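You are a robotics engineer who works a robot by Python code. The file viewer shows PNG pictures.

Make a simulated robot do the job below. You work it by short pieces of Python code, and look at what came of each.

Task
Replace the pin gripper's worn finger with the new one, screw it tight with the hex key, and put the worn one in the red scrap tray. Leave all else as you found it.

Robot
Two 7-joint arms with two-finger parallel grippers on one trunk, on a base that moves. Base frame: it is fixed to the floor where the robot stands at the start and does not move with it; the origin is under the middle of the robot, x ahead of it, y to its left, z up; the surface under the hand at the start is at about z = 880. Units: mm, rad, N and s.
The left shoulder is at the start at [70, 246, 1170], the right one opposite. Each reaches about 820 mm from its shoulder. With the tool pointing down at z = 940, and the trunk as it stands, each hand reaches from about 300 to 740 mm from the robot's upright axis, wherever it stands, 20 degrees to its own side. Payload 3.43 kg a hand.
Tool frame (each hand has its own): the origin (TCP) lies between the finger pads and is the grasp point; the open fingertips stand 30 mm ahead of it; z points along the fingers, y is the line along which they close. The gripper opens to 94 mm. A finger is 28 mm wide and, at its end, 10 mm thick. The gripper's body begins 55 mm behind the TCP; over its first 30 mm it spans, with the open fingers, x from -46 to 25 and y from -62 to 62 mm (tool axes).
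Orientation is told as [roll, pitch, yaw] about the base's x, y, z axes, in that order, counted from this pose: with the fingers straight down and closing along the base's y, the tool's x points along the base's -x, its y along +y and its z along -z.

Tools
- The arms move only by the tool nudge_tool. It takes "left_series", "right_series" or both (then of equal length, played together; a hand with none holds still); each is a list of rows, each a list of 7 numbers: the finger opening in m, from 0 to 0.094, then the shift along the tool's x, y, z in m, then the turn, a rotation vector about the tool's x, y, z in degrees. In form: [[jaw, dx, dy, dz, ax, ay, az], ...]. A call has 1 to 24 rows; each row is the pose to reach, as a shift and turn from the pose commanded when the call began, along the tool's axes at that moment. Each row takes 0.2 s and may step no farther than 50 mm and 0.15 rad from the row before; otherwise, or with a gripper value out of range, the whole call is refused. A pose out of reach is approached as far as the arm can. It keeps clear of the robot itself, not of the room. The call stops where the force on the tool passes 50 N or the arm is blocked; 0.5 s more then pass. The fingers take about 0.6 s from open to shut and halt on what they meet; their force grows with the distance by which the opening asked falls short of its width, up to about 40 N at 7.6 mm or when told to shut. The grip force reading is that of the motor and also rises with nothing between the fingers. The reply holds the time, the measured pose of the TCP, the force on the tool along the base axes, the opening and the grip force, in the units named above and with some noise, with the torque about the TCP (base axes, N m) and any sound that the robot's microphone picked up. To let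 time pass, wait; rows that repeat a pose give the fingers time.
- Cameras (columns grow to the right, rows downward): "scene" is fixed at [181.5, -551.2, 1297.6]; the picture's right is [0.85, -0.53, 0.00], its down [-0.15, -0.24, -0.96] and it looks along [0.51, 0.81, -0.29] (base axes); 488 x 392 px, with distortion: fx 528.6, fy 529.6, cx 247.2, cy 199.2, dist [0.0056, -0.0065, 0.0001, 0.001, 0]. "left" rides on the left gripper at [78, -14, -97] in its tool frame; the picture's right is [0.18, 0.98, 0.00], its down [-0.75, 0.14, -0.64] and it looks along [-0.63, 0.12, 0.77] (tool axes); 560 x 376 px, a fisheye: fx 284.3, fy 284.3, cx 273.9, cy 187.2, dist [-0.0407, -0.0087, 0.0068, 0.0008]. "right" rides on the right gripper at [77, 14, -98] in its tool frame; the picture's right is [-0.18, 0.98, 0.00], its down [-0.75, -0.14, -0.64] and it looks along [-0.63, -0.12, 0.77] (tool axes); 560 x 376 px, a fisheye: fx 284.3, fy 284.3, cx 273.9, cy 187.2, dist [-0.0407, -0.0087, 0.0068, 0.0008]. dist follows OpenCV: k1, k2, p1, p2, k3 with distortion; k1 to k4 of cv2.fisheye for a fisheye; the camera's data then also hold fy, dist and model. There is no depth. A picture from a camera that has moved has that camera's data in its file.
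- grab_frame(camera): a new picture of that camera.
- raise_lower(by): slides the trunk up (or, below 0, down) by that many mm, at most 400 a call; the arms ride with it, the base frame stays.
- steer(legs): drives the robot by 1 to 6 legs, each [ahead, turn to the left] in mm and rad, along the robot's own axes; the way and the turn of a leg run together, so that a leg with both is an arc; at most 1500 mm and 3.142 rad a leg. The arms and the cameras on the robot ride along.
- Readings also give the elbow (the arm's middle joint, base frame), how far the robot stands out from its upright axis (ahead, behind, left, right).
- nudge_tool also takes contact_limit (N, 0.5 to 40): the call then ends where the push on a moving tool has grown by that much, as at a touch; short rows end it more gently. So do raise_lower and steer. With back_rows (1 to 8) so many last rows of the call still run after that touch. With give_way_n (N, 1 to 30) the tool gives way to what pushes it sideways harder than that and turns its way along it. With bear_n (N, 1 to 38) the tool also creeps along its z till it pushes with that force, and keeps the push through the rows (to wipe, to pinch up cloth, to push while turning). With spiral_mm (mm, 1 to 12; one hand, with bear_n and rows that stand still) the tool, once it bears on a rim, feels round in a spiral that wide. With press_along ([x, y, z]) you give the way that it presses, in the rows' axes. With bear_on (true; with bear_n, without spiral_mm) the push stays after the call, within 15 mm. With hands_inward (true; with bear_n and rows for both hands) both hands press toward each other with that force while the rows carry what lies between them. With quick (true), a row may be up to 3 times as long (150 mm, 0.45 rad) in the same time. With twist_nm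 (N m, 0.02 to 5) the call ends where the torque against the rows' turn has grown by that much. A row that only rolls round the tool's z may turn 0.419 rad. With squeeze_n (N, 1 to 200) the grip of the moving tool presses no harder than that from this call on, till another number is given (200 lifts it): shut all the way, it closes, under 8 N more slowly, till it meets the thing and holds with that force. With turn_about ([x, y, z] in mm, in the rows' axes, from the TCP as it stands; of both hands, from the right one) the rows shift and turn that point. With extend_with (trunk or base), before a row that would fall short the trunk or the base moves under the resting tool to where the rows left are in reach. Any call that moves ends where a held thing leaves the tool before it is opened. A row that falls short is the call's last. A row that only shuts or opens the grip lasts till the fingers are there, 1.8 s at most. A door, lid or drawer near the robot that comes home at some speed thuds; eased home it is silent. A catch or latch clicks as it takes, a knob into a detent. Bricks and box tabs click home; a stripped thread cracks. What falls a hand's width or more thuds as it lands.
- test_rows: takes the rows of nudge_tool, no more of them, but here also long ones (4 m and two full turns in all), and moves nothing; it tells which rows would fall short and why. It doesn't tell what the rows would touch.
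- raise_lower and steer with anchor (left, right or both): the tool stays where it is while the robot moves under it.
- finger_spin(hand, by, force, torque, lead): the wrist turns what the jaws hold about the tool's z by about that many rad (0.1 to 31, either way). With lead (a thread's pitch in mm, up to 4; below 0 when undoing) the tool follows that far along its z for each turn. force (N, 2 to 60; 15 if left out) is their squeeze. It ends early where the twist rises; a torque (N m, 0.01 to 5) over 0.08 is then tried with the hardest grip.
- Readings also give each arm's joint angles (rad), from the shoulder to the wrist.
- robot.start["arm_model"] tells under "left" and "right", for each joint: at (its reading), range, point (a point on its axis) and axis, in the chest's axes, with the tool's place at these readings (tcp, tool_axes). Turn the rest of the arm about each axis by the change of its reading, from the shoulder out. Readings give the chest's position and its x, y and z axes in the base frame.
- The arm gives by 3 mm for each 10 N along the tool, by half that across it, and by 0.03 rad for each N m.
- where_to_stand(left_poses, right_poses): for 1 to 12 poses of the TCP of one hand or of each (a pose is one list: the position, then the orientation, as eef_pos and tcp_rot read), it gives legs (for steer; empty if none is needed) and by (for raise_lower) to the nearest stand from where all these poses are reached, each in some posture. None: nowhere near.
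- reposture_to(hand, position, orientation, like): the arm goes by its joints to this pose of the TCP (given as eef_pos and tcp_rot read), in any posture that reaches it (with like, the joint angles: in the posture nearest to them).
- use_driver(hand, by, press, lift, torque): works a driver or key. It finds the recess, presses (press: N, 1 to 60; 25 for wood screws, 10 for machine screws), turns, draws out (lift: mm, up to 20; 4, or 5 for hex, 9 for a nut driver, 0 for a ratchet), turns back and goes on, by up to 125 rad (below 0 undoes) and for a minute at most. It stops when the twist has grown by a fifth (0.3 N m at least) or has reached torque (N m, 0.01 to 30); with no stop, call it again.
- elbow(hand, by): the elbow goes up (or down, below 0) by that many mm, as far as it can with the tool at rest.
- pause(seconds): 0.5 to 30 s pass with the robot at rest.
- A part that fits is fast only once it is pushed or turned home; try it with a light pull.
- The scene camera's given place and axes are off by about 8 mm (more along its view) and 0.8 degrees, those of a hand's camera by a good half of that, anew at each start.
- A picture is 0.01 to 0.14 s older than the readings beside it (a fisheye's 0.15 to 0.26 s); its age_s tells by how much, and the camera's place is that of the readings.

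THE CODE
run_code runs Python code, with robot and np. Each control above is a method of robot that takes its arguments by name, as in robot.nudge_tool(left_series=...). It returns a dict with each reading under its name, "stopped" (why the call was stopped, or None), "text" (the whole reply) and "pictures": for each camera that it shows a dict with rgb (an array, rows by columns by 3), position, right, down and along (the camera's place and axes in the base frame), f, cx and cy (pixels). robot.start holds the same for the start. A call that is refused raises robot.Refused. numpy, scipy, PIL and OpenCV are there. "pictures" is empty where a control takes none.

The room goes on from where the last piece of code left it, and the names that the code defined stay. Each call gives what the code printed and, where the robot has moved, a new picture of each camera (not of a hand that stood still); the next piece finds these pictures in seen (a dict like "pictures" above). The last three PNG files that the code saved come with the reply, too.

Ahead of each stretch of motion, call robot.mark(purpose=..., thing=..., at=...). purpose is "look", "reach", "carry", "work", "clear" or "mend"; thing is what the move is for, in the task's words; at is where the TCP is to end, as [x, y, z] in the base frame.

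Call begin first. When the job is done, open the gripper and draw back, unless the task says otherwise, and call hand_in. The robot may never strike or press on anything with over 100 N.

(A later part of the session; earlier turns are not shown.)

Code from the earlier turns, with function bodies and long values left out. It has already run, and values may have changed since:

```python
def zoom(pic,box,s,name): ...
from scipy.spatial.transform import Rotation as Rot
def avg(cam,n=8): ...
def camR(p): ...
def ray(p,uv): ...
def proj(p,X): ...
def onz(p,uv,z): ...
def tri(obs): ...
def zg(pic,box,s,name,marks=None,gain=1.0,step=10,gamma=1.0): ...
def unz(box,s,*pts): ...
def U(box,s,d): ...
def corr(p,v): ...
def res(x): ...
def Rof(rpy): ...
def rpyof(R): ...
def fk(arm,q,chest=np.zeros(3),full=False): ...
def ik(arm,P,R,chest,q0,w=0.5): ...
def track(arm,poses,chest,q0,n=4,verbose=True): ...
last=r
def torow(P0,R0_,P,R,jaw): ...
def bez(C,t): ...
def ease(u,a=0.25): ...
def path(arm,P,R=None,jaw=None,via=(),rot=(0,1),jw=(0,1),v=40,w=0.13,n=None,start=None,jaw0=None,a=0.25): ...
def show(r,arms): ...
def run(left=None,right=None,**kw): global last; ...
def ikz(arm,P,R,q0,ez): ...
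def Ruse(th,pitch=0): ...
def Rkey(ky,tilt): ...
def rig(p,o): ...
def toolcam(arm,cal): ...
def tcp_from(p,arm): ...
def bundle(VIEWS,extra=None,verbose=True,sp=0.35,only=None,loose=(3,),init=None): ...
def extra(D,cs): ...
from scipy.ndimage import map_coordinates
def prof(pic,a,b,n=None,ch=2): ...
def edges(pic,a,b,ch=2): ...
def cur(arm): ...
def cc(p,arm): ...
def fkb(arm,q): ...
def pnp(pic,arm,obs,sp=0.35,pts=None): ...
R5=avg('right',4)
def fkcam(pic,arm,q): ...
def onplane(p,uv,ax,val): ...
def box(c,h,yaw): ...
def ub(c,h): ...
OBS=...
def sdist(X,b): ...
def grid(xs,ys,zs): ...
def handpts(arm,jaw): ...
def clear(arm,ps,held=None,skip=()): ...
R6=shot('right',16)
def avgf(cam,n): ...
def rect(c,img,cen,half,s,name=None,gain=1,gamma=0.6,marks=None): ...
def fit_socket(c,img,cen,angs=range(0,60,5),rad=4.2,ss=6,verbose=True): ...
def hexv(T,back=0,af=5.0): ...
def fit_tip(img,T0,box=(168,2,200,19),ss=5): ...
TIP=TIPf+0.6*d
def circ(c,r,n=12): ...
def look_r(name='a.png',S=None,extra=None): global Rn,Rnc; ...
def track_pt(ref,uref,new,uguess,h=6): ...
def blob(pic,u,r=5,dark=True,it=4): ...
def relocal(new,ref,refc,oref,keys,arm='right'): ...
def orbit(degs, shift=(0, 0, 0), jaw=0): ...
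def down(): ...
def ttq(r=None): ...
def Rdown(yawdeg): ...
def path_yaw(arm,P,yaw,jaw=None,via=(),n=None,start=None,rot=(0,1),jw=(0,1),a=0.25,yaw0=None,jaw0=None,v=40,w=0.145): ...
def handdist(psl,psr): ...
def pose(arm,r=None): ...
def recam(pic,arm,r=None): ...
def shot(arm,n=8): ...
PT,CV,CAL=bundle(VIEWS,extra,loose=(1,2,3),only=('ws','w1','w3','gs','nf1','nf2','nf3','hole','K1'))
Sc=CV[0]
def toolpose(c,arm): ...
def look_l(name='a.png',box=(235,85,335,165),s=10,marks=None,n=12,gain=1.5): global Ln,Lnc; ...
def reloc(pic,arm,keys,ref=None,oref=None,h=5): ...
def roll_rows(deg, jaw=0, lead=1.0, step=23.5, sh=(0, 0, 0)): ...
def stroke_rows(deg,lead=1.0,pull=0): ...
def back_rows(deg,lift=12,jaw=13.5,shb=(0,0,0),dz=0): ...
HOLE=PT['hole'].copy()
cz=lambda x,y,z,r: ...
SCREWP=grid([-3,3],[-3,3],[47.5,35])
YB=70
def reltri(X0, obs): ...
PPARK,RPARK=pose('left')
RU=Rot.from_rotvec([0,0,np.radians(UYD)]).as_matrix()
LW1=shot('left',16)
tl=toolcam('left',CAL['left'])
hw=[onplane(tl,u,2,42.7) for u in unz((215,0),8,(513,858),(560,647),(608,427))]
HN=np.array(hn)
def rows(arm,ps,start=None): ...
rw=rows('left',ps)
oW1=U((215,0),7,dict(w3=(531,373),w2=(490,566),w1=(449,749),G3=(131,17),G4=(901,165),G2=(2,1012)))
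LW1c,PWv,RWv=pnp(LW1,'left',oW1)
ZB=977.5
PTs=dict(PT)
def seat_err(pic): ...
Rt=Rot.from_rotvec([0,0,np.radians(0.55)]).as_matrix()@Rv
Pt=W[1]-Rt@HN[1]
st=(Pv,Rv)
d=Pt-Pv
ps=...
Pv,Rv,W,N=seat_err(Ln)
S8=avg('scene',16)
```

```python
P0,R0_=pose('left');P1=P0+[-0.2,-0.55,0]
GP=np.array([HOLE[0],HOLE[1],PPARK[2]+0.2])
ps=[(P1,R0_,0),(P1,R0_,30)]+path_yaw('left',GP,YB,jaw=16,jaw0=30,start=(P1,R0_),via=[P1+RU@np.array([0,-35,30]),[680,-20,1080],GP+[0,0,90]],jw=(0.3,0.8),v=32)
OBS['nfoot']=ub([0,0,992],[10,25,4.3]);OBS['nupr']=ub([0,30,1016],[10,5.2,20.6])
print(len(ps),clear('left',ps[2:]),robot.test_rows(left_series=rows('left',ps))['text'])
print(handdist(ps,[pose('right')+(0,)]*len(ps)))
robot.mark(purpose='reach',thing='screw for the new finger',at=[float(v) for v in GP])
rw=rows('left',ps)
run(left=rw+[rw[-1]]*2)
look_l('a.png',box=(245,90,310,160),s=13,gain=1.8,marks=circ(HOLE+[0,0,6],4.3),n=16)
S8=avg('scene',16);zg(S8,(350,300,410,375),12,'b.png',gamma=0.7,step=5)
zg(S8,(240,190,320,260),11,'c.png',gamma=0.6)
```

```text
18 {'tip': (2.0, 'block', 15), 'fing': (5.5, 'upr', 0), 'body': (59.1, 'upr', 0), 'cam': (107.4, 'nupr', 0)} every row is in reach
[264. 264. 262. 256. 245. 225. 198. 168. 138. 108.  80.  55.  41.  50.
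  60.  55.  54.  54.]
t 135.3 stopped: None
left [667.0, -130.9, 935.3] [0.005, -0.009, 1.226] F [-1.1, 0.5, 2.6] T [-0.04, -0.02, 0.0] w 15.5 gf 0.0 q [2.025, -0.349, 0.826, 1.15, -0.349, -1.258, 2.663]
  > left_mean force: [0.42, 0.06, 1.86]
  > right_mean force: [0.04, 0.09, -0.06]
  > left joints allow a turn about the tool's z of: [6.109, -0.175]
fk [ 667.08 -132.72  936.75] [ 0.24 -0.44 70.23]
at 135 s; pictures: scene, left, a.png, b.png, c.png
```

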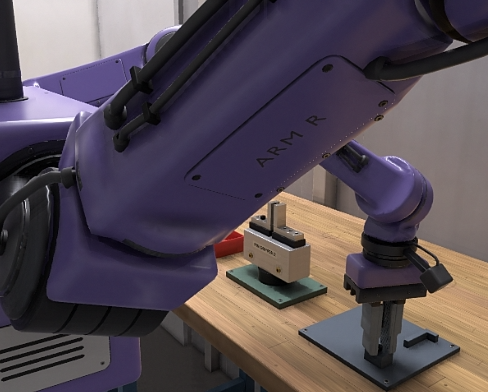

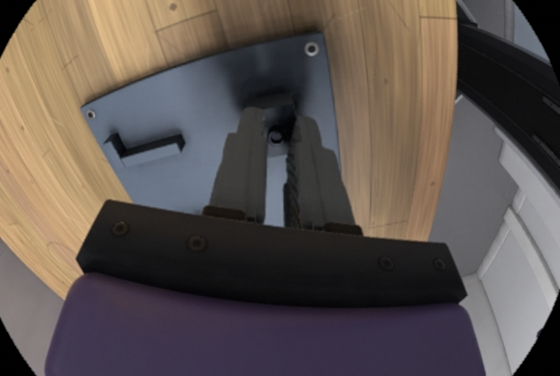

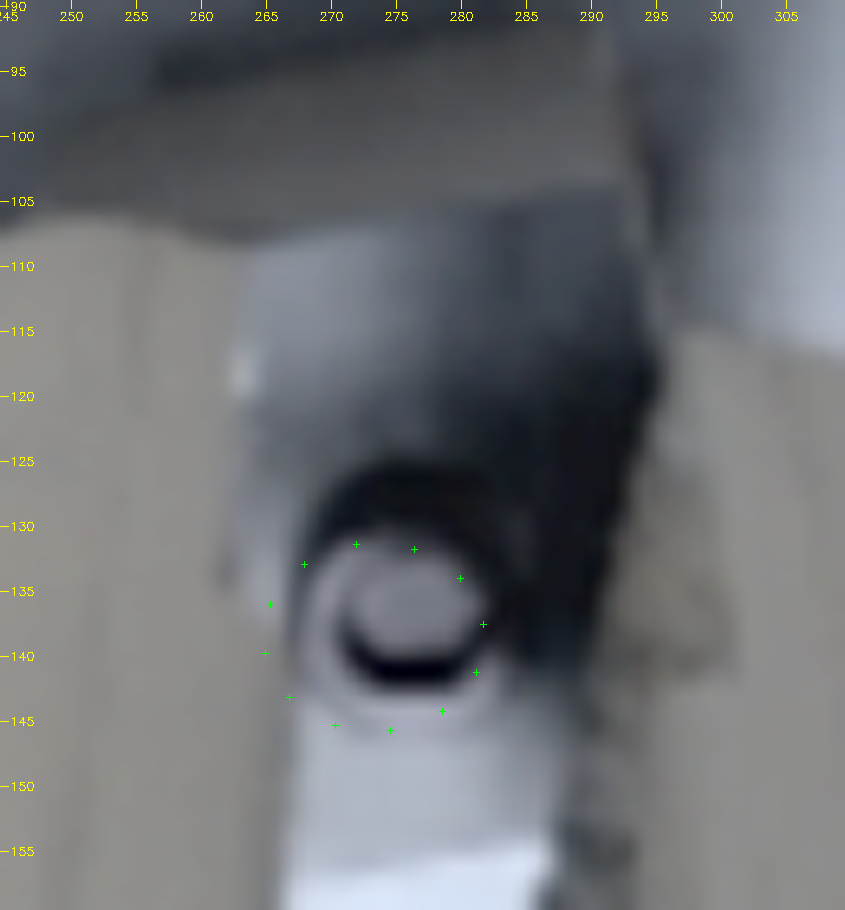

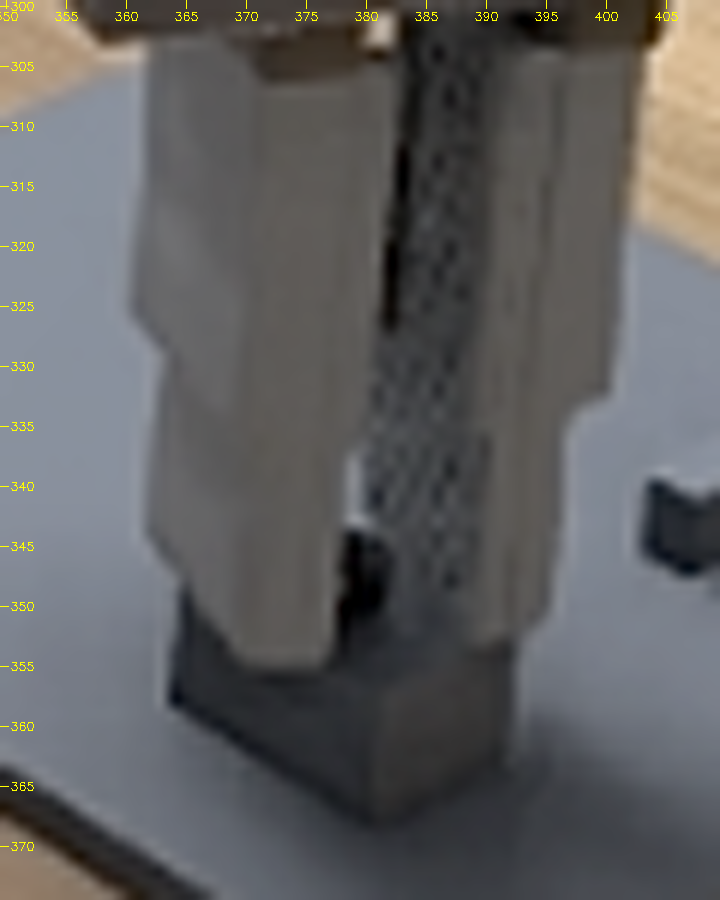

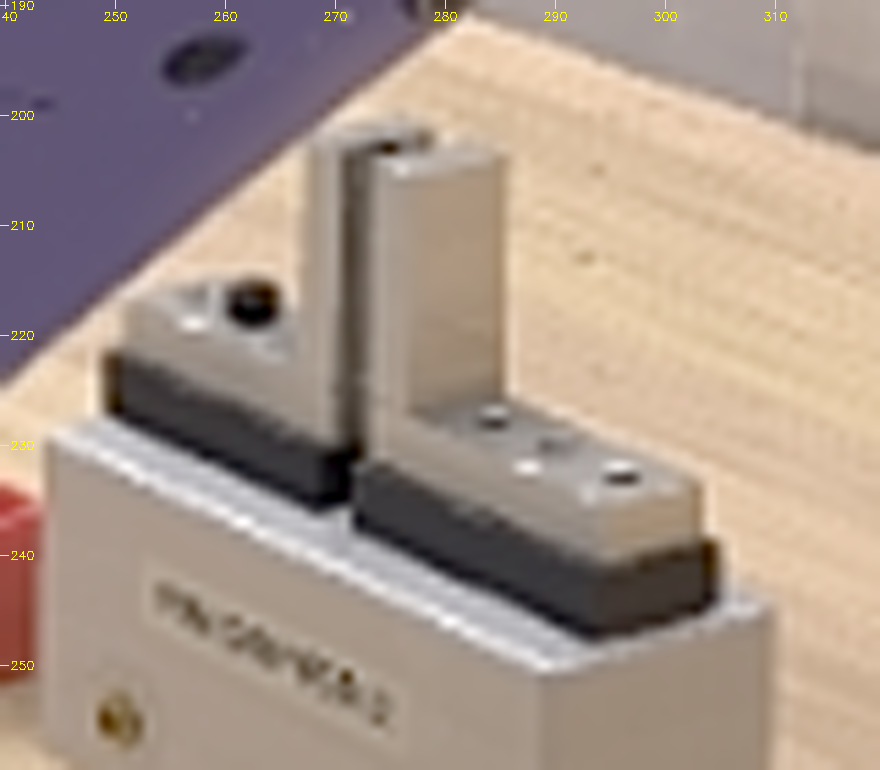

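```python
h=onplane(tl,(276.0,137.7),2,24.3);print(h)
sh=[float(h[0])/1000,float(h[1])/1000,-0.0017]
run(left=[[0.0155]+sh+[0,0,0]]*2+[[0]+sh+[0,0,0]]*2,squeeze_n=28)
look_l('a.png',box=(245,90,310,160),s=13,gain=1.8,n=8)
robot.mark(purpose='carry',thing='screw for the new finger',at=[698.8,110.5,1032])
run(left=[[0,0,0,-z/1000,0,0,0] for z in (2,6,11,16,20,23)],contact_limit=4)
look_l('b.png',box=(245,90,310,160),s=13,gain=1.8,n=16)
S8=avg('scene',16);zg(S8,(350,300,410,375),12,'c.png',gamma=0.7,step=5)
```

```text
[ 0.83  0.33 24.3 ]
t 136.6 stopped: None
left [667.8, -133.7, 937.2] [0.005, -0.009, 1.226] F [-1.1, -0.9, -0.9] T [-0.01, 0.0, 0.0] w 8.7 gf 27.2 q [2.028, -0.351, 0.826, 1.148, -0.344, -1.262, 2.663]
  > left_mean force: [-0.2, 0.18, 0.13]
  > right_mean force: [-0.1, 0.15, -0.14]
  > left joints allow a turn about the tool's z of: [6.283, -0.175]
fk [ 667.36 -133.51  937.83] [ 0.3  -0.51 70.21]
t 138.5 stopped: None
left [667.8, -134.3, 960.3] [0.005, -0.009, 1.226] F [0.0, 0.1, 0.1] T [0.0, 0.02, -0.01] w 8.7 gf 27.1 q [2.077, -0.34, 0.846, 1.157, -0.304, -1.302, 2.67]
  > left joints allow a turn about the tool's z of: [6.283, -0.175]
fk [ 667.17 -133.73  961.03] [ 0.27 -0.55 70.32]
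at 138 s; pictures: scene, left, a.png, b.png, c.png
```

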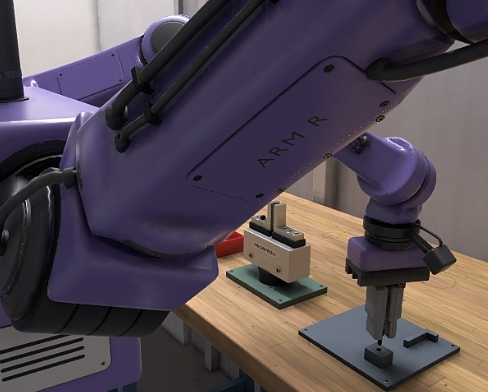

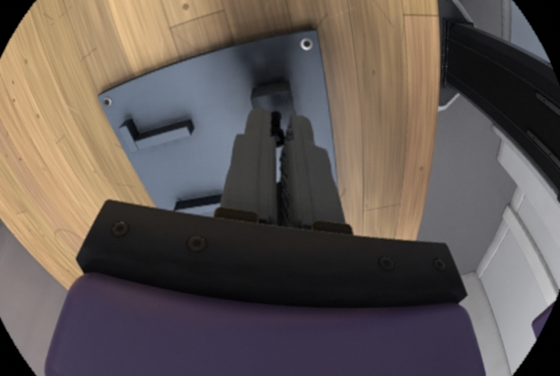

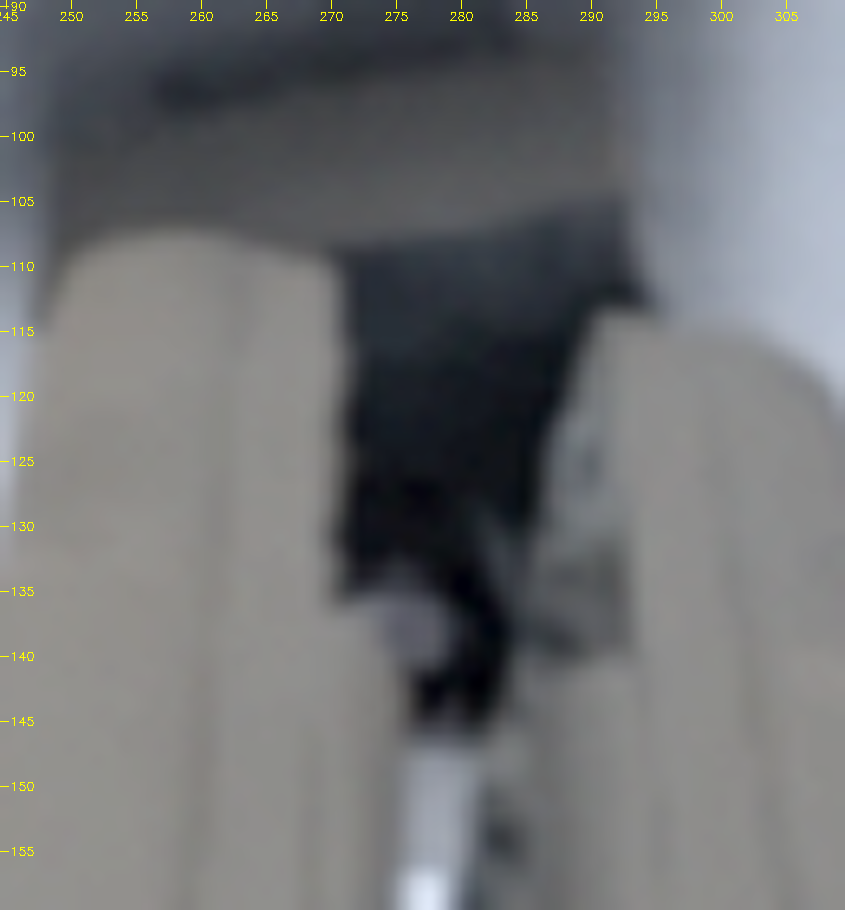

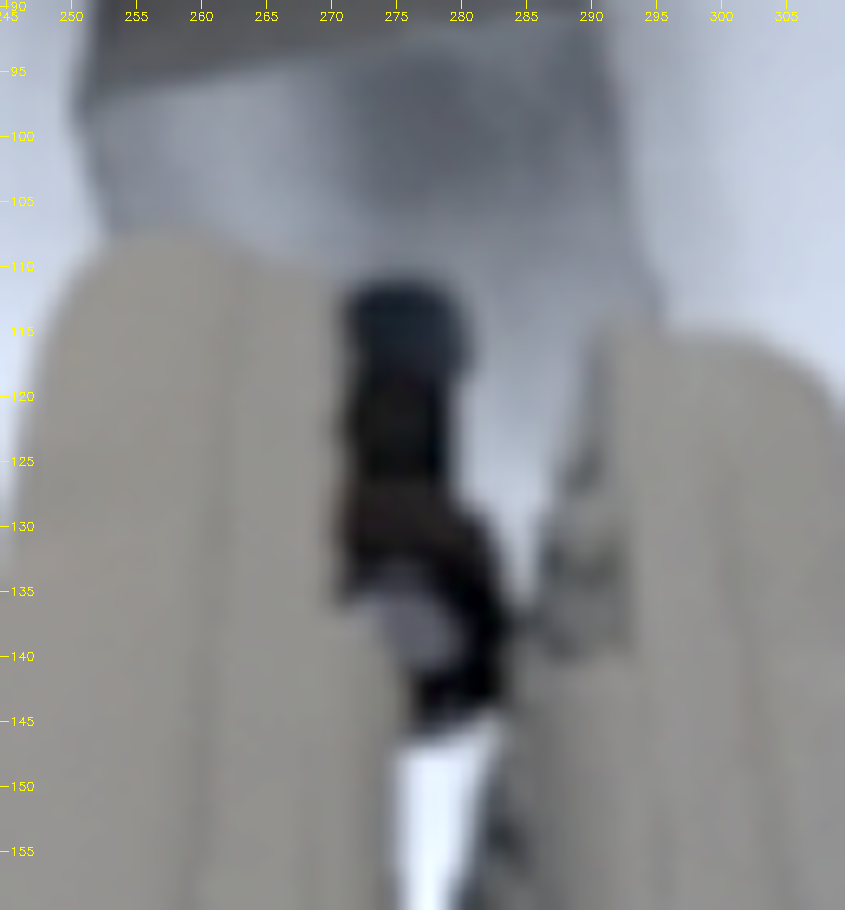

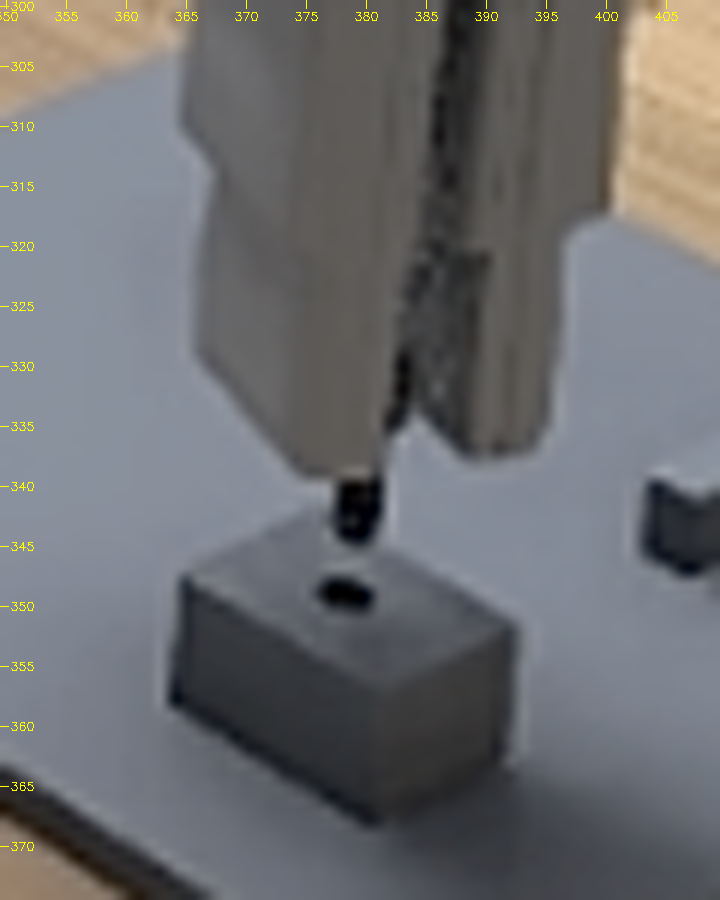

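```python
STIP=np.array([-0.8,0.2,47.0]);YS=113
Pt=PT['w2']+[0,0,4.5]-Rdown(YS)@STIP
P0,R0_=pose('left')
ps=path_yaw('left',Pt,YS,jaw=0,via=[P0+[0,10,75],[680,0,1095],Pt+RU@np.array([0,-25,35])],v=32)
print(len(ps),clear('left',ps,SCREWP),robot.test_rows(left_series=rows('left',ps))['text'])
hd=handdist(ps,[pose('right')+(0,)]*len(ps));print(hd)
assert hd.min()>35
rw=rows('left',ps);run(left=rw+[rw[-1]]*2)
look_l('a.png',box=(245,80,310,150),s=13,gain=1.2,marks=circ(PT['w2'],3.2),n=16)
S8=avg('scene',24);zg(S8,(270,205,310,245),20,'b.png',gamma=0.7,step=5,marks=proj(Sc,[PT['w1'],PT['w2'],PT['w3']]))
```

```text
15 {'tip': (9.2, 'nupr', 14), 'fing': (12.2, 'nupr', 14), 'body': (66.2, 'nupr', 14), 'cam': (126.1, 'nupr', 14), 'held': (4.0, 'nfoot', 14)} every row is in reach
[ 52.  55.  50.  34.  45.  70.  97. 129. 157. 182. 205. 223. 234. 240.
 242.]
Traceback (most recent call last):
  File "code72", line 8, in <module>
    assert hd.min()>35
           ^^^^^^^^^^^
AssertionError
at 138 s; pictures: scene
```

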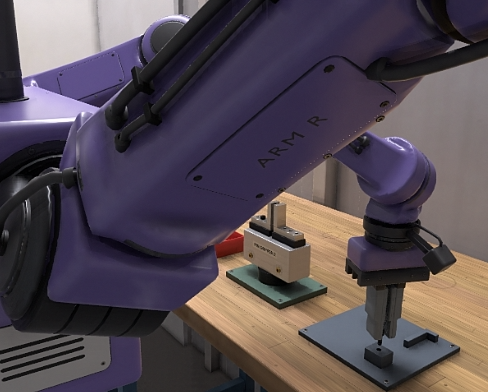

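```python
ps=path_yaw('left',Pt,YS,jaw=0,via=[P0+[0,50,45],[680,10,1100],Pt+RU@np.array([0,-25,35])],v=32,rot=(0.25,1))
hd=handdist(ps,[pose('right')+(0,)]*len(ps));print(len(ps),hd,clear('left',ps,SCREWP))
assert hd.min()>45
rw=rows('left',ps);run(left=rw+[rw[-1]]*2)
look_l('a.png',box=(245,80,310,150),s=13,gain=1.2,marks=circ(PT['w2'],3.2),n=16)
S8=avg('scene',24);zg(S8,(270,205,310,245),20,'b.png',gamma=0.7,step=5,marks=proj(Sc,[PT['w1'],PT['w2'],PT['w3']]))
```

```text
16 [ 53.  60.  66.  59.  65.  80. 101. 124. 149. 173. 193. 211. 225. 235.
 240. 242.] {'tip': (9.2, 'nupr', 15), 'fing': (12.2, 'nupr', 15), 'body': (66.2, 'nupr', 15), 'cam': (126.1, 'nupr', 15), 'held': (4.0, 'nfoot', 15)}
t 142.1 stopped: None
left [700.0, 110.2, 1046.4] [0.002, 0.004, 1.971] F [0.7, -1.3, -0.2] T [0.01, 0.03, 0.01] w 8.7 gf 26.4 q [2.594, 0.012, 0.38, 1.682, 0.061, -1.126, 2.747]
  > left_mean force: [0.3, 0.19, -0.2]
  > right_mean force: [0.33, -0.31, -0.1]
  > left joints allow a turn about the tool's z of: [6.283, -0.524]
fk [ 701.62  109.75 1046.61] [  0.1    0.19 112.92]
at 142 s; pictures: scene, left, a.png, b.png
```

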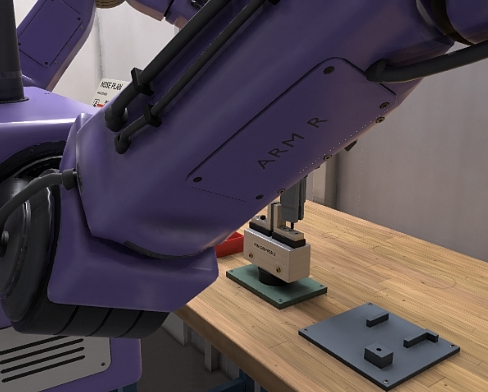

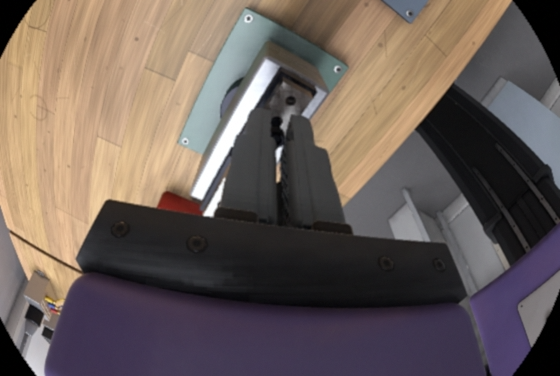

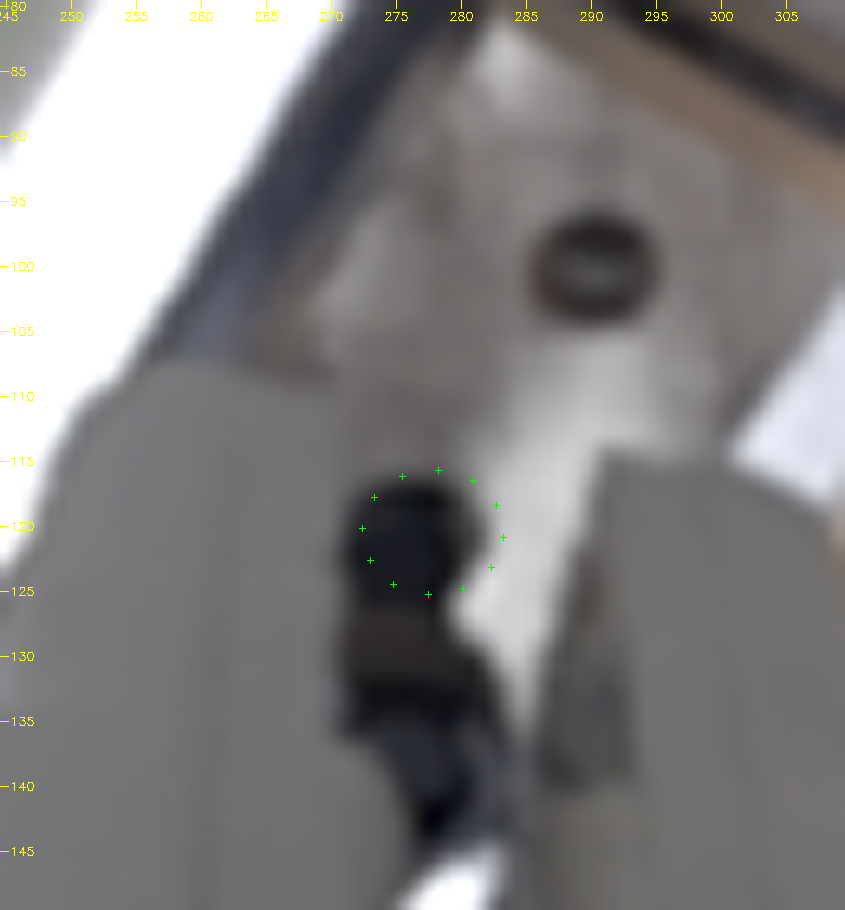

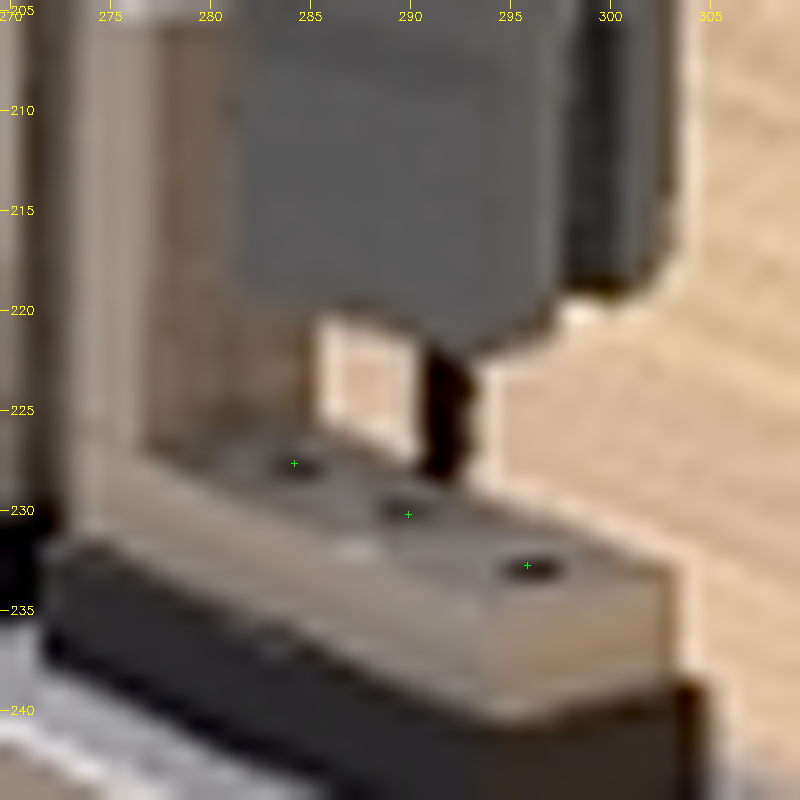

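```python
X,e=reltri(PT['w2'],[(Lnc,(275.0,121.3),(276.7,121.0)),(Sc,(291.6,228.0),(290.0,230.25))]);d=X-PT['w2'];print(d,e)
Pm,Rm=pose('left');st=(Pm,Rm);sh=-d*[1,1,0]
ps=[(Pm+sh*f+[0,0,-z],Rm,0) for f,z in ((0.5,0),(1,0.3),(1,0.8),(1,1.2))]
run(left=rows('left',ps+ps[-1:],st))
look_l('a.png',box=(245,80,310,150),s=13,gain=1.2,marks=circ(PT['w2'],3.2),n=16)
S8=avg('scene',24);zg(S8,(270,205,310,245),20,'b.png',gamma=0.7,step=5,marks=proj(Sc,[PT['w1'],PT['w2'],PT['w3']]))
```

```text
[ 2.09 -1.17  4.17] [array([-0.1, -0.4]), array([-0.1, -0.1])]
t 143.2 stopped: None
left [699.0, 111.6, 1045.6] [0.002, 0.004, 1.971] F [0.0, 0.0, 0.1] T [0.02, -0.01, 0.0] w 8.7 gf 27.5 q [2.599, 0.014, 0.379, 1.693, 0.059, -1.121, 2.744]
  > left joints allow a turn about the tool's z of: [6.283, -0.524]
fk [ 699.28  110.96 1045.77] [  0.17   0.13 112.81]
at 143 s; pictures: scene, a.png, b.png
```

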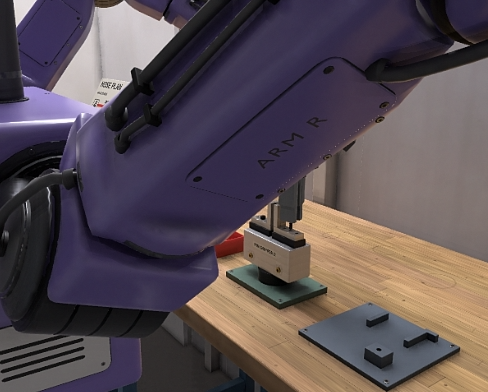

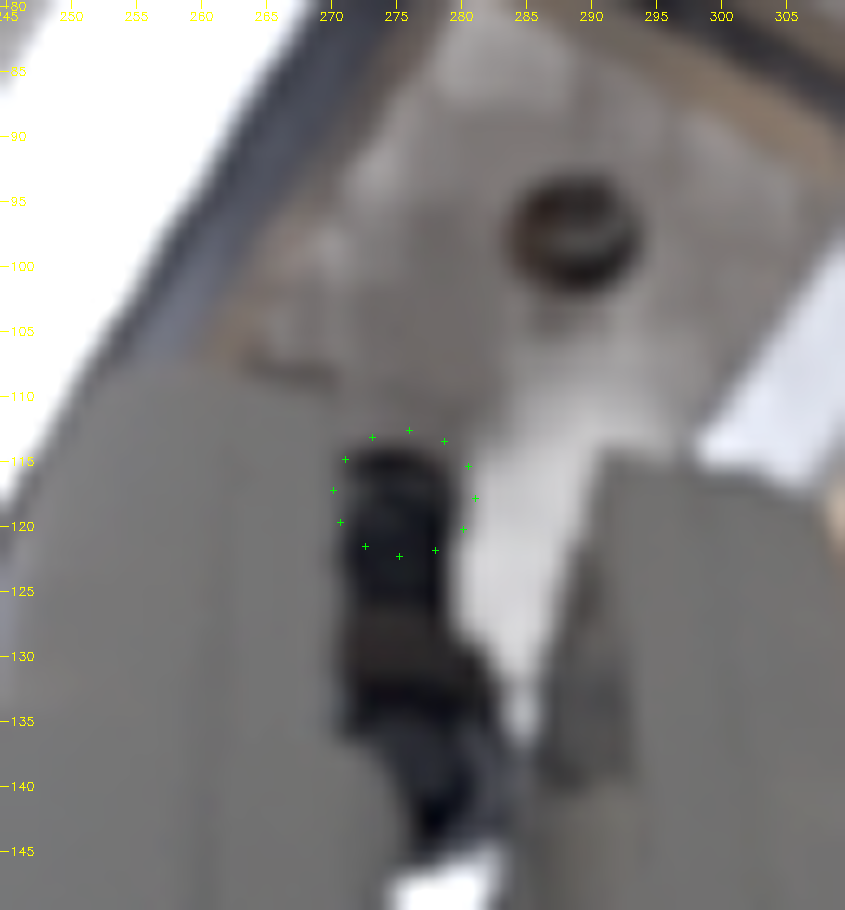

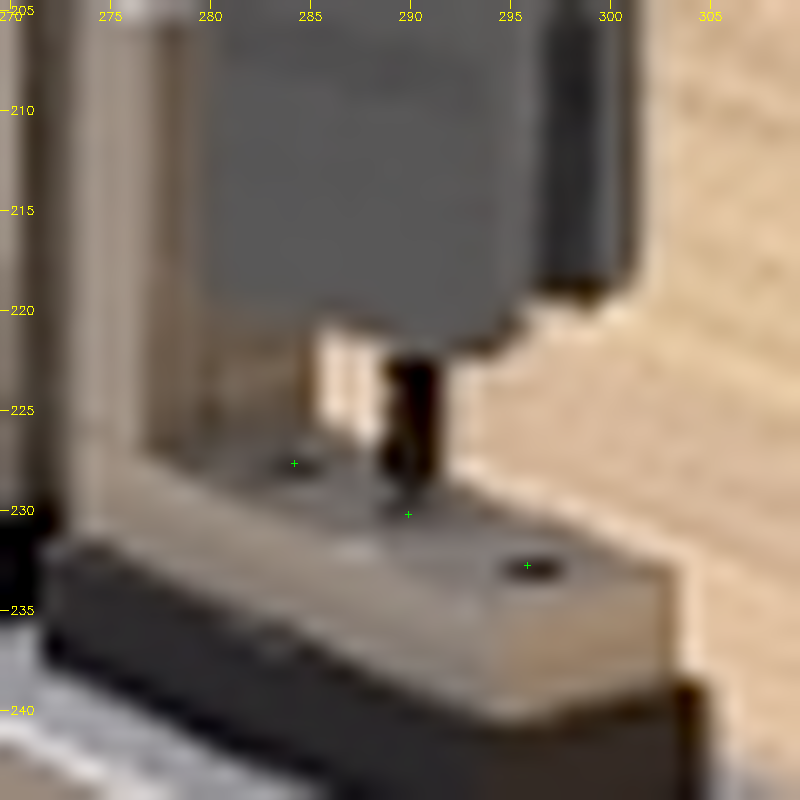

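```python
run(left=[[0,0,-0.0002,z/1000,0,0,0] for z in (1,2,3,4,5.5,7,8.5,9.5,10.5,11.3,12,12.7,13.4,14.1,14.8,15.5,16.2,17)],contact_limit=2.5)
look_l('a.png',box=(245,80,310,150),s=13,gain=1.2,n=8)
S8=avg('scene',16);zg(S8,(270,205,310,245),20,'b.png',gamma=0.7,step=5)
```

```text
t 146.7 stopped: stopped in row 15 (left hand): the force on the tool changed by as much as was asked; the commanded pose now lies on the row's line, as far along as the tool got
left [697.4, 110.6, 1030.8] [0.003, 0.004, 1.971] F [-1.2, -0.4, 1.0] T [-0.02, 0.02, 0.0] w 8.7 gf 26.8 q [2.576, 0.005, 0.372, 1.702, 0.049, -1.08, 2.73]
  > left joints allow a turn about the tool's z of: [6.283, -0.524]
  > stopped in row 15 (left hand): the force on the tool changed by as much as was asked; the commanded pose now lies on the row's line, as far along as the tool got
fk [ 698.41  110.25 1031.98] [  0.34   0.26 112.82]
at 147 s; pictures: scene, left, a.png, b.png
```

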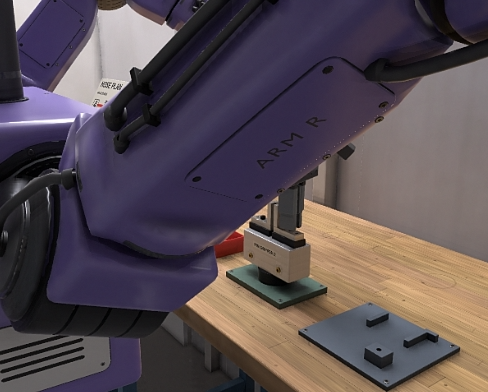

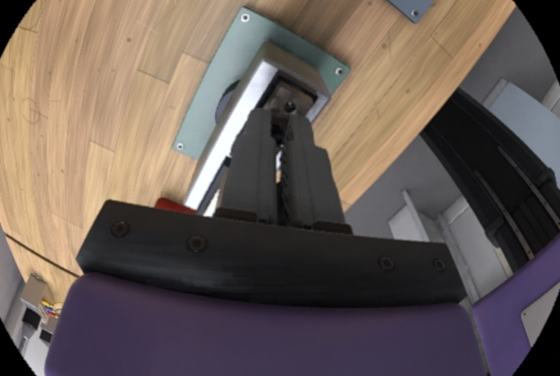

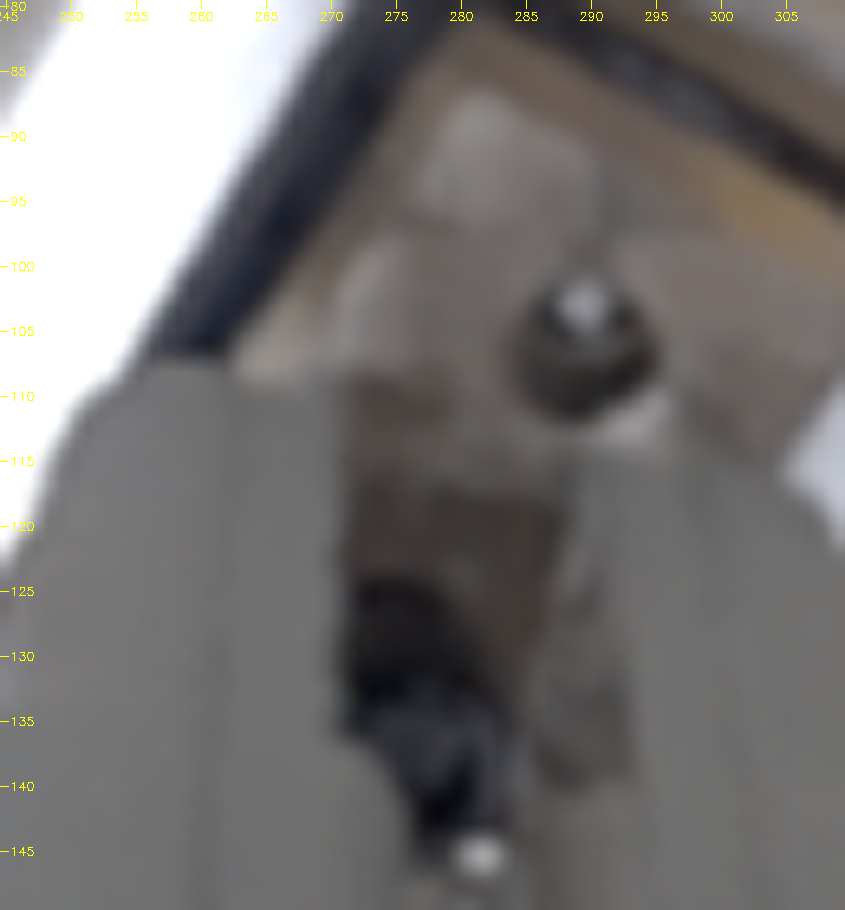

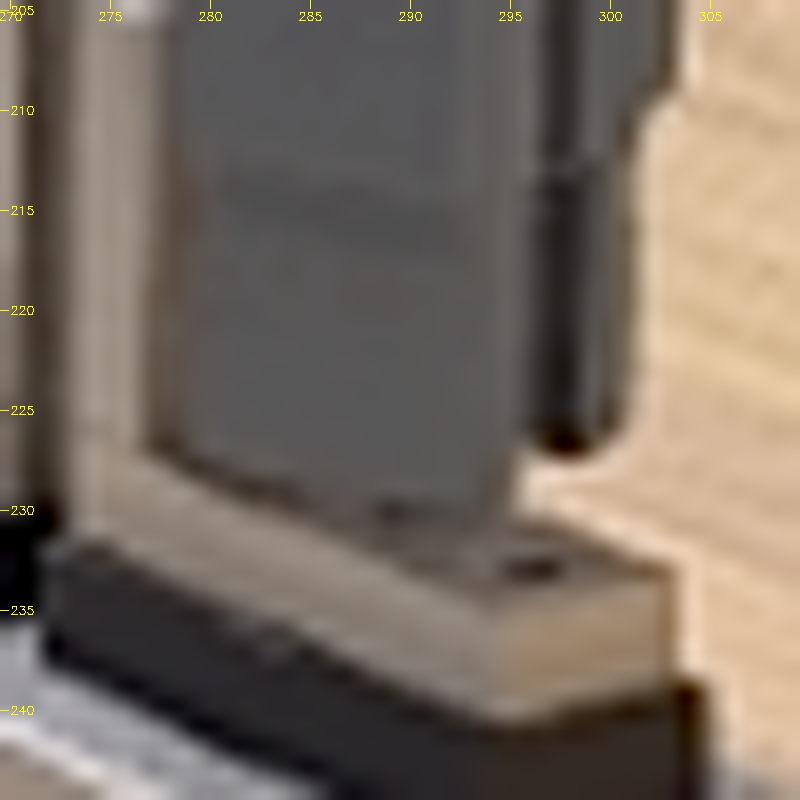

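```python
robot.mark(purpose='work',thing='screw for the new finger',at=[698.8,110.5,1027.5])
rw=roll_rows(-290,lead=0,step=20)
run(left=rw,bear_n=3,twist_nm=0.15,turn_about=[-0.7,0,0])
print(pose('left')[0])
if last['stopped'] is None:
    run(left=[[0,0,0,-0.0012,0,0,0]]+[[0,0,0,-0.0024,0,0,0]]*4)
    print(pose('left')[0])
```

```text
t 150.6 stopped: None
left [697.8, 110.3, 1029.7] [0.005, 0.001, -3.095] F [-2.1, -2.1, 3.3] T [-0.07, 0.05, 0.0] w 8.3 gf 25.6 q [1.983, 0.59, 1.211, 1.703, -0.73, -1.689, -1.55]
  > left joints allow a turn about the tool's z of: [2.094, -5.585]
[ 698.44  110.84 1031.68]
t 151.6 stopped: None
left [697.9, 110.4, 1029.7] [0.007, -0.004, -3.095] F [-2.9, -2.2, -2.4] T [-0.06, 0.02, -0.02] w 8.3 gf 25.6 q [1.983, 0.59, 1.211, 1.703, -0.728, -1.691, -1.552]
  > left_mean force: [-2.24, -2.67, -1.57]
  > right_mean force: [-0.07, 0.16, -0.04]
  > left joints allow a turn about the tool's z of: [2.094, -5.585]
[ 698.49  110.82 1031.38]
at 152 s; pictures: scene, left
```

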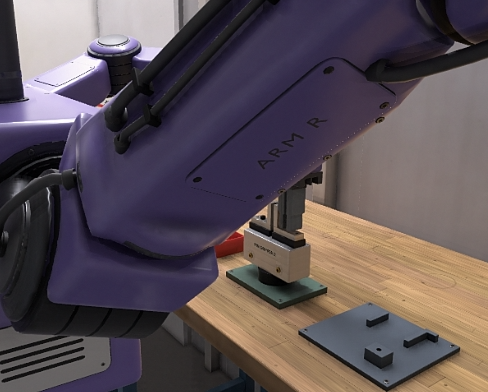

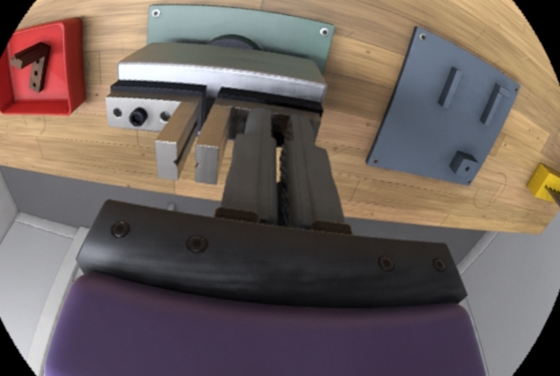

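```python
TIN=290/360
for k in range(6):
    F=np.array(last['left_force'] if 'left_mean force' not in last else last['left_mean force'])
    run(left=back_rows(290,lift=min(12.5,9+TIN),jaw=13.0,shb=(0.1*F[0],0.1*F[1],0),dz=0))
    y0=np.degrees(last['left_tcp_rot'][2])
    run(left=stroke_rows(-290),twist_nm=0.12)
    dy=(y0-np.degrees(last['left_tcp_rot'][2]))%360;TIN+=dy/360
    print('== turns in %.2f'%TIN,last['left_force'],last['left_torque'],pose('left')[0])
    if last['stopped'] or abs(last['left_force'][2])>5: break
S8=avg('scene',16);zg(S8,(270,205,310,245),20,'b.png',gamma=0.7,step=5)
look_l('a.png',box=(200,60,360,190),s=6,gain=1.2)
```

```text
t 155.8 stopped: None
left [698.8, 112.4, 1032.4] [0.002, 0.003, 1.977] F [-0.3, 0.0, 0.3] T [-0.01, 0.01, 0.02] w 13.5 gf 0.0 q [2.634, -0.187, 0.223, 1.698, 0.358, -1.063, 2.508]
  > left joints allow a turn about the tool's z of: [6.283, -0.524]
t 159.6 stopped: None
left [699.0, 110.1, 1031.5] [0.006, -0.003, -3.095] F [-0.7, -5.0, -0.4] T [-0.07, 0.03, -0.01] w 7.9 gf 30.5 q [1.979, 0.595, 1.218, 1.703, -0.728, -1.696, -1.55]
  > left joints allow a turn about the tool's z of: [2.094, -5.585]
== turns in 1.61 [-0.7, -5.0, -0.4] [-0.07, 0.03, -0.01] [ 699.14  110.98 1032.21]
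t 164.1 stopped: None
left [699.3, 110.8, 1030.6] [0.004, 0.004, 1.975] F [0.2, 0.1, -0.5] T [0.02, 0.0, -0.03] w 12.9 gf 0.1 q [2.635, -0.202, 0.213, 1.702, 0.38, -1.058, 2.489]
  > left joints allow a turn about the tool's z of: [6.283, -0.349]
t 168.7 stopped: None
left [698.8, 110.9, 1030.3] [0.004, -0.003, -3.089] F [-1.2, -1.2, -0.6] T [-0.01, 0.06, -0.04] w 8.3 gf 27.0 q [1.983, 0.586, 1.21, 1.702, -0.73, -1.691, -1.545]
  > left joints allow a turn about the tool's z of: [2.094, -5.585]
== turns in 2.42 [-1.2, -1.2, -0.6] [-0.01, 0.06, -0.04] [ 698.44  110.58 1031.24]
t 173.7 stopped: None
left [699.0, 111.3, 1030.5] [0.003, 0.006, 1.97] F [0.1, 0.1, 0.4] T [0.0, 0.03, -0.01] w 13.4 gf 0.1 q [2.637, -0.206, 0.209, 1.703, 0.387, -1.054, 2.477]
  > left joints allow a turn about the tool's z of: [6.283, -0.349]
t 177.7 stopped: None
left [699.3, 110.7, 1029.3] [0.004, 0.0, -3.097] F [-2.3, -1.5, -0.4] T [0.0, 0.13, 0.02] w 8.8 gf 26.2 q [2.007, 0.581, 1.178, 1.707, -0.724, -1.662, -1.573]
  > left joints allow a turn about the tool's z of: [2.094, -5.411]
== turns in 3.23 [-2.3, -1.5, -0.4] [0.0, 0.13, 0.02] [ 697.65  110.91 1030.03]
t 181.7 stopped: None
left [697.7, 110.4, 1030.4] [0.002, 0.002, 1.971] F [0.3, -0.8, 0.3] T [0.0, 0.0, 0.03] w 12.7 gf 0.0 q [2.642, -0.22, 0.204, 1.703, 0.403, -1.059, 2.473]
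  > left joints allow a turn about the tool's z of: [6.283, -0.349]
t 185.5 stopped: None
left [698.0, 110.7, 1029.0] [0.004, -0.004, -3.092] F [-1.6, -1.9, 1.2] T [0.02, 0.03, 0.02] w 8.4 gf 26.0 q [2.012, 0.578, 1.169, 1.703, -0.719, -1.656, -1.571]
  > left joints allow a turn about the tool's z of: [2.094, -5.411]
== turns in 4.03 [-1.6, -1.9, 1.2] [0.02, 0.03, 0.02] [ 698.65  110.72 1028.9 ]
t 189.7 stopped: None
left [697.6, 110.9, 1028.7] [0.003, 0.004, 1.968] F [1.4, -0.1, -0.8] T [0.0, -0.01, -0.01] w 12.5 gf 0.0 q [2.642, -0.222, 0.202, 1.707, 0.408, -1.054, 2.463]
  > left joints allow a turn about the tool's z of: [6.283, -0.349]
t 193.6 stopped: None
left [698.6, 111.5, 1028.1] [0.004, -0.002, -3.095] F [0.5, 1.7, 1.8] T [0.11, 0.01, -0.01] w 8.6 gf 25.8 q [2.009, 0.576, 1.171, 1.703, -0.723, -1.656, -1.569]
  > left joints allow a turn about the tool's z of: [2.094, -5.411]
== turns in 4.84 [0.5, 1.7, 1.8] [0.11, 0.01, -0.01] [ 700.07  110.22 1028.87]
t 197.7 stopped: None
left [697.3, 110.2, 1028.5] [0.001, 0.005, 1.969] F [-0.1, 0.7, -0.2] T [0.0, -0.03, -0.01] w 12.9 gf 0.0 q [2.641, -0.232, 0.194, 1.709, 0.424, -1.049, 2.449]
  > left joints allow a turn about the tool's z of: [6.283, -0.175]
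t 200.3 stopped: stopped in row 8 (left hand): the torque grew by the amount asked; the commanded pose is now the measured one
left [697.3, 109.9, 1028.6] [-0.003, -0.006, -0.044] F [3.3, 0.7, 1.0] T [-0.01, -0.03, -0.1] w 7.8 gf 29.9 q [2.499, 0.168, 0.511, 1.712, -0.213, -1.129, 0.922]
  > left joints allow a turn about the tool's z of: [5.236, -2.269]
  > stopped in row 8 (left hand): the torque grew by the amount asked; the commanded pose is now the measured one
== turns in 5.16 [3.3, 0.7, 1.0] [-0.01, -0.03, -0.1] [ 699.64  110.04 1028.75]
fk [ 699.64  110.04 1028.75] [-0.21 -0.41 -2.42]
at 200 s; pictures: scene, left, b.png, a.png
```

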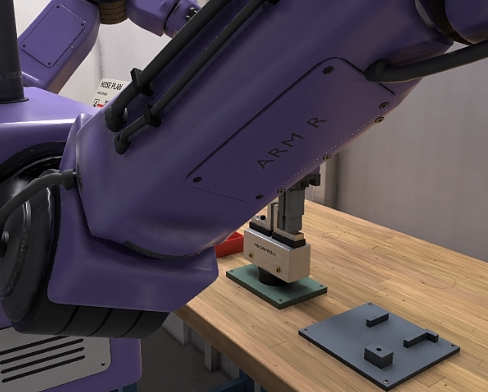

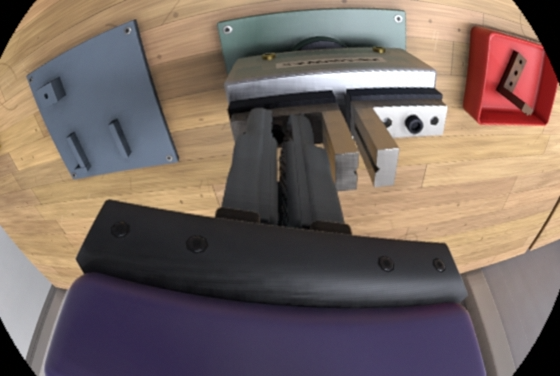

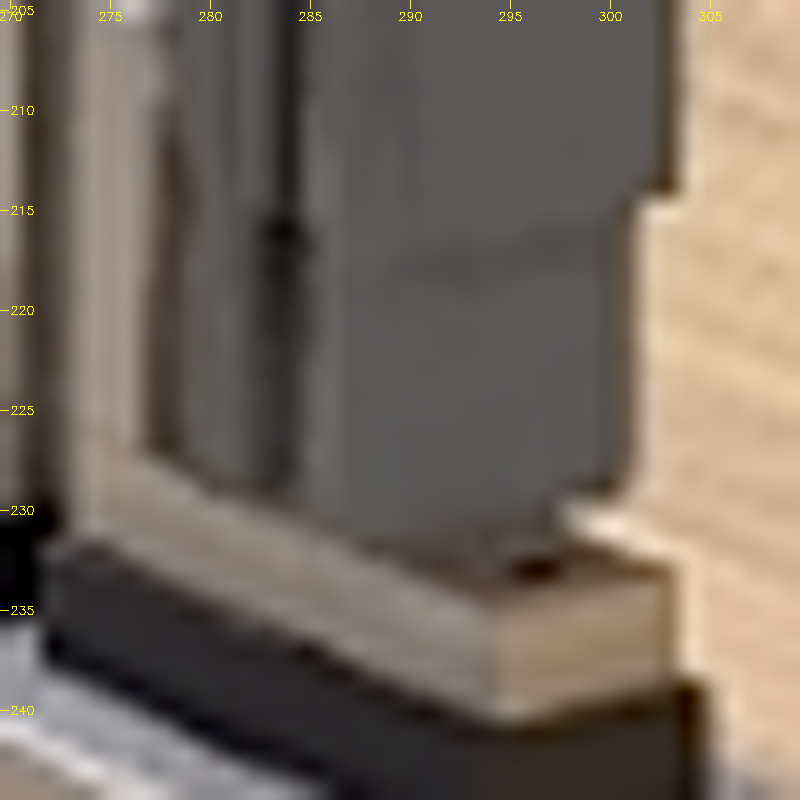

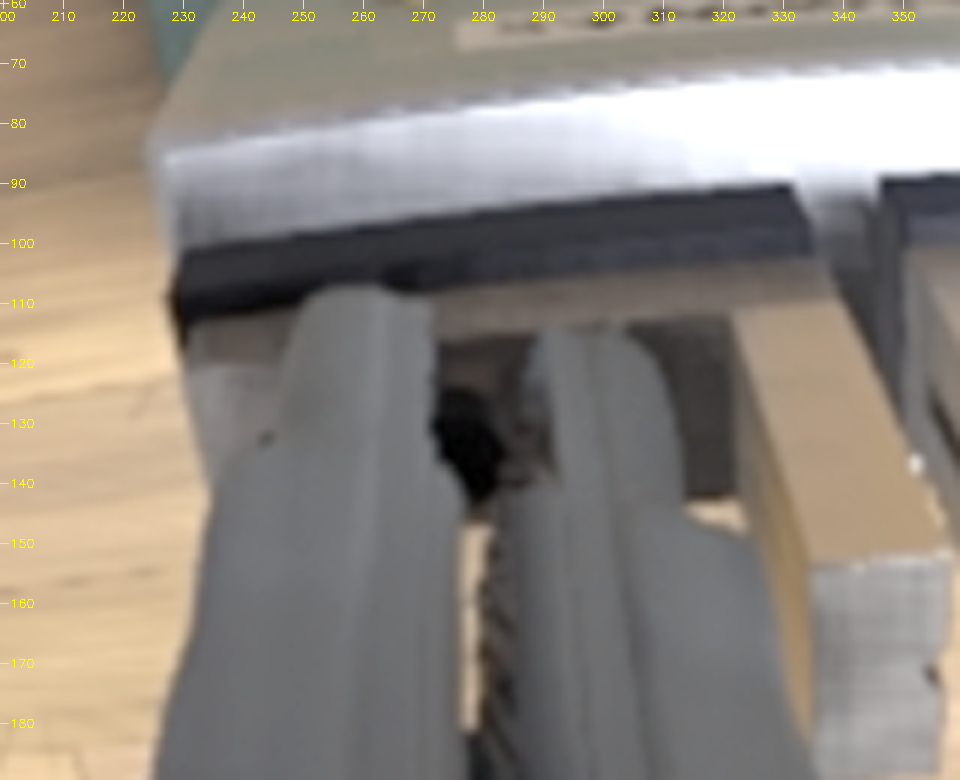

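```python
run(left=[[0,0,0,0,0,0,float(a)] for a in (2,4,6,8,10,12,14)],twist_nm=0.22)
```

```text
t 203.1 stopped: None
left [697.5, 109.7, 1028.7] [0.002, -0.002, -0.267] F [2.0, 1.7, 1.7] T [0.0, -0.02, 0.12] w 7.8 gf 30.6 q [2.468, 0.213, 0.564, 1.71, -0.281, -1.169, 0.766]
  > left joints allow a turn about the tool's z of: [4.887, -2.443]
at 203 s; pictures: scene, left
```

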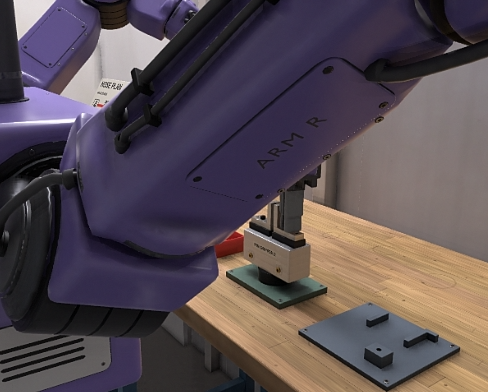

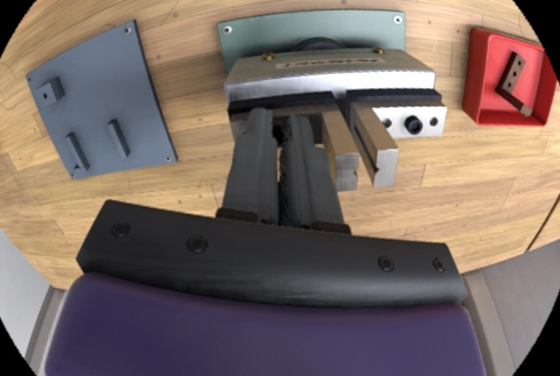

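```python
R9=shot('right',16)
tc=toolcam('right',CAL['right'])
print(track_pt(R5,np.array([178.,8.]),R9,[178,8],h=5))
for v in (20,50,80,120):
    c0=238+(v-20)*0.262
    print(v,[np.round(edges(im,(c0-10,v),(c0+10,v),ch=0),2)[:,0] for im in (R6,R9)])
c1,T1=fit_tip(R9['rgb'],TIP);c0_,T0=fit_tip(R5['rgb'],TIP);print(c1,T1,proj(tc,T1),c0_,T0,proj(tc,T0))
zg(R9,(165,0,285,130),8,'a.png',gamma=0.6,step=5)
zg(R5,(165,0,285,130),8,'b.png',gamma=0.6,step=5)
```

```text
[177.76   8.13]
20 [array([232.4, 245.6]), array([232.6, 245.6])]
50 [array([238.86, 252.46]), array([239.86, 252.26])]
80 [array([246.52, 259.12]), array([246.52, 252.52])]
120 [array([255.8, 267.6]), array([256., 267.])]
10.742404387453798 [ 84.32 -28.85  40.35] [179.06   7.94] 7.030794096065864 [ 84.22 -28.66  40.42] [179.51   7.98]
at 203 s; pictures: a.png, b.png
```

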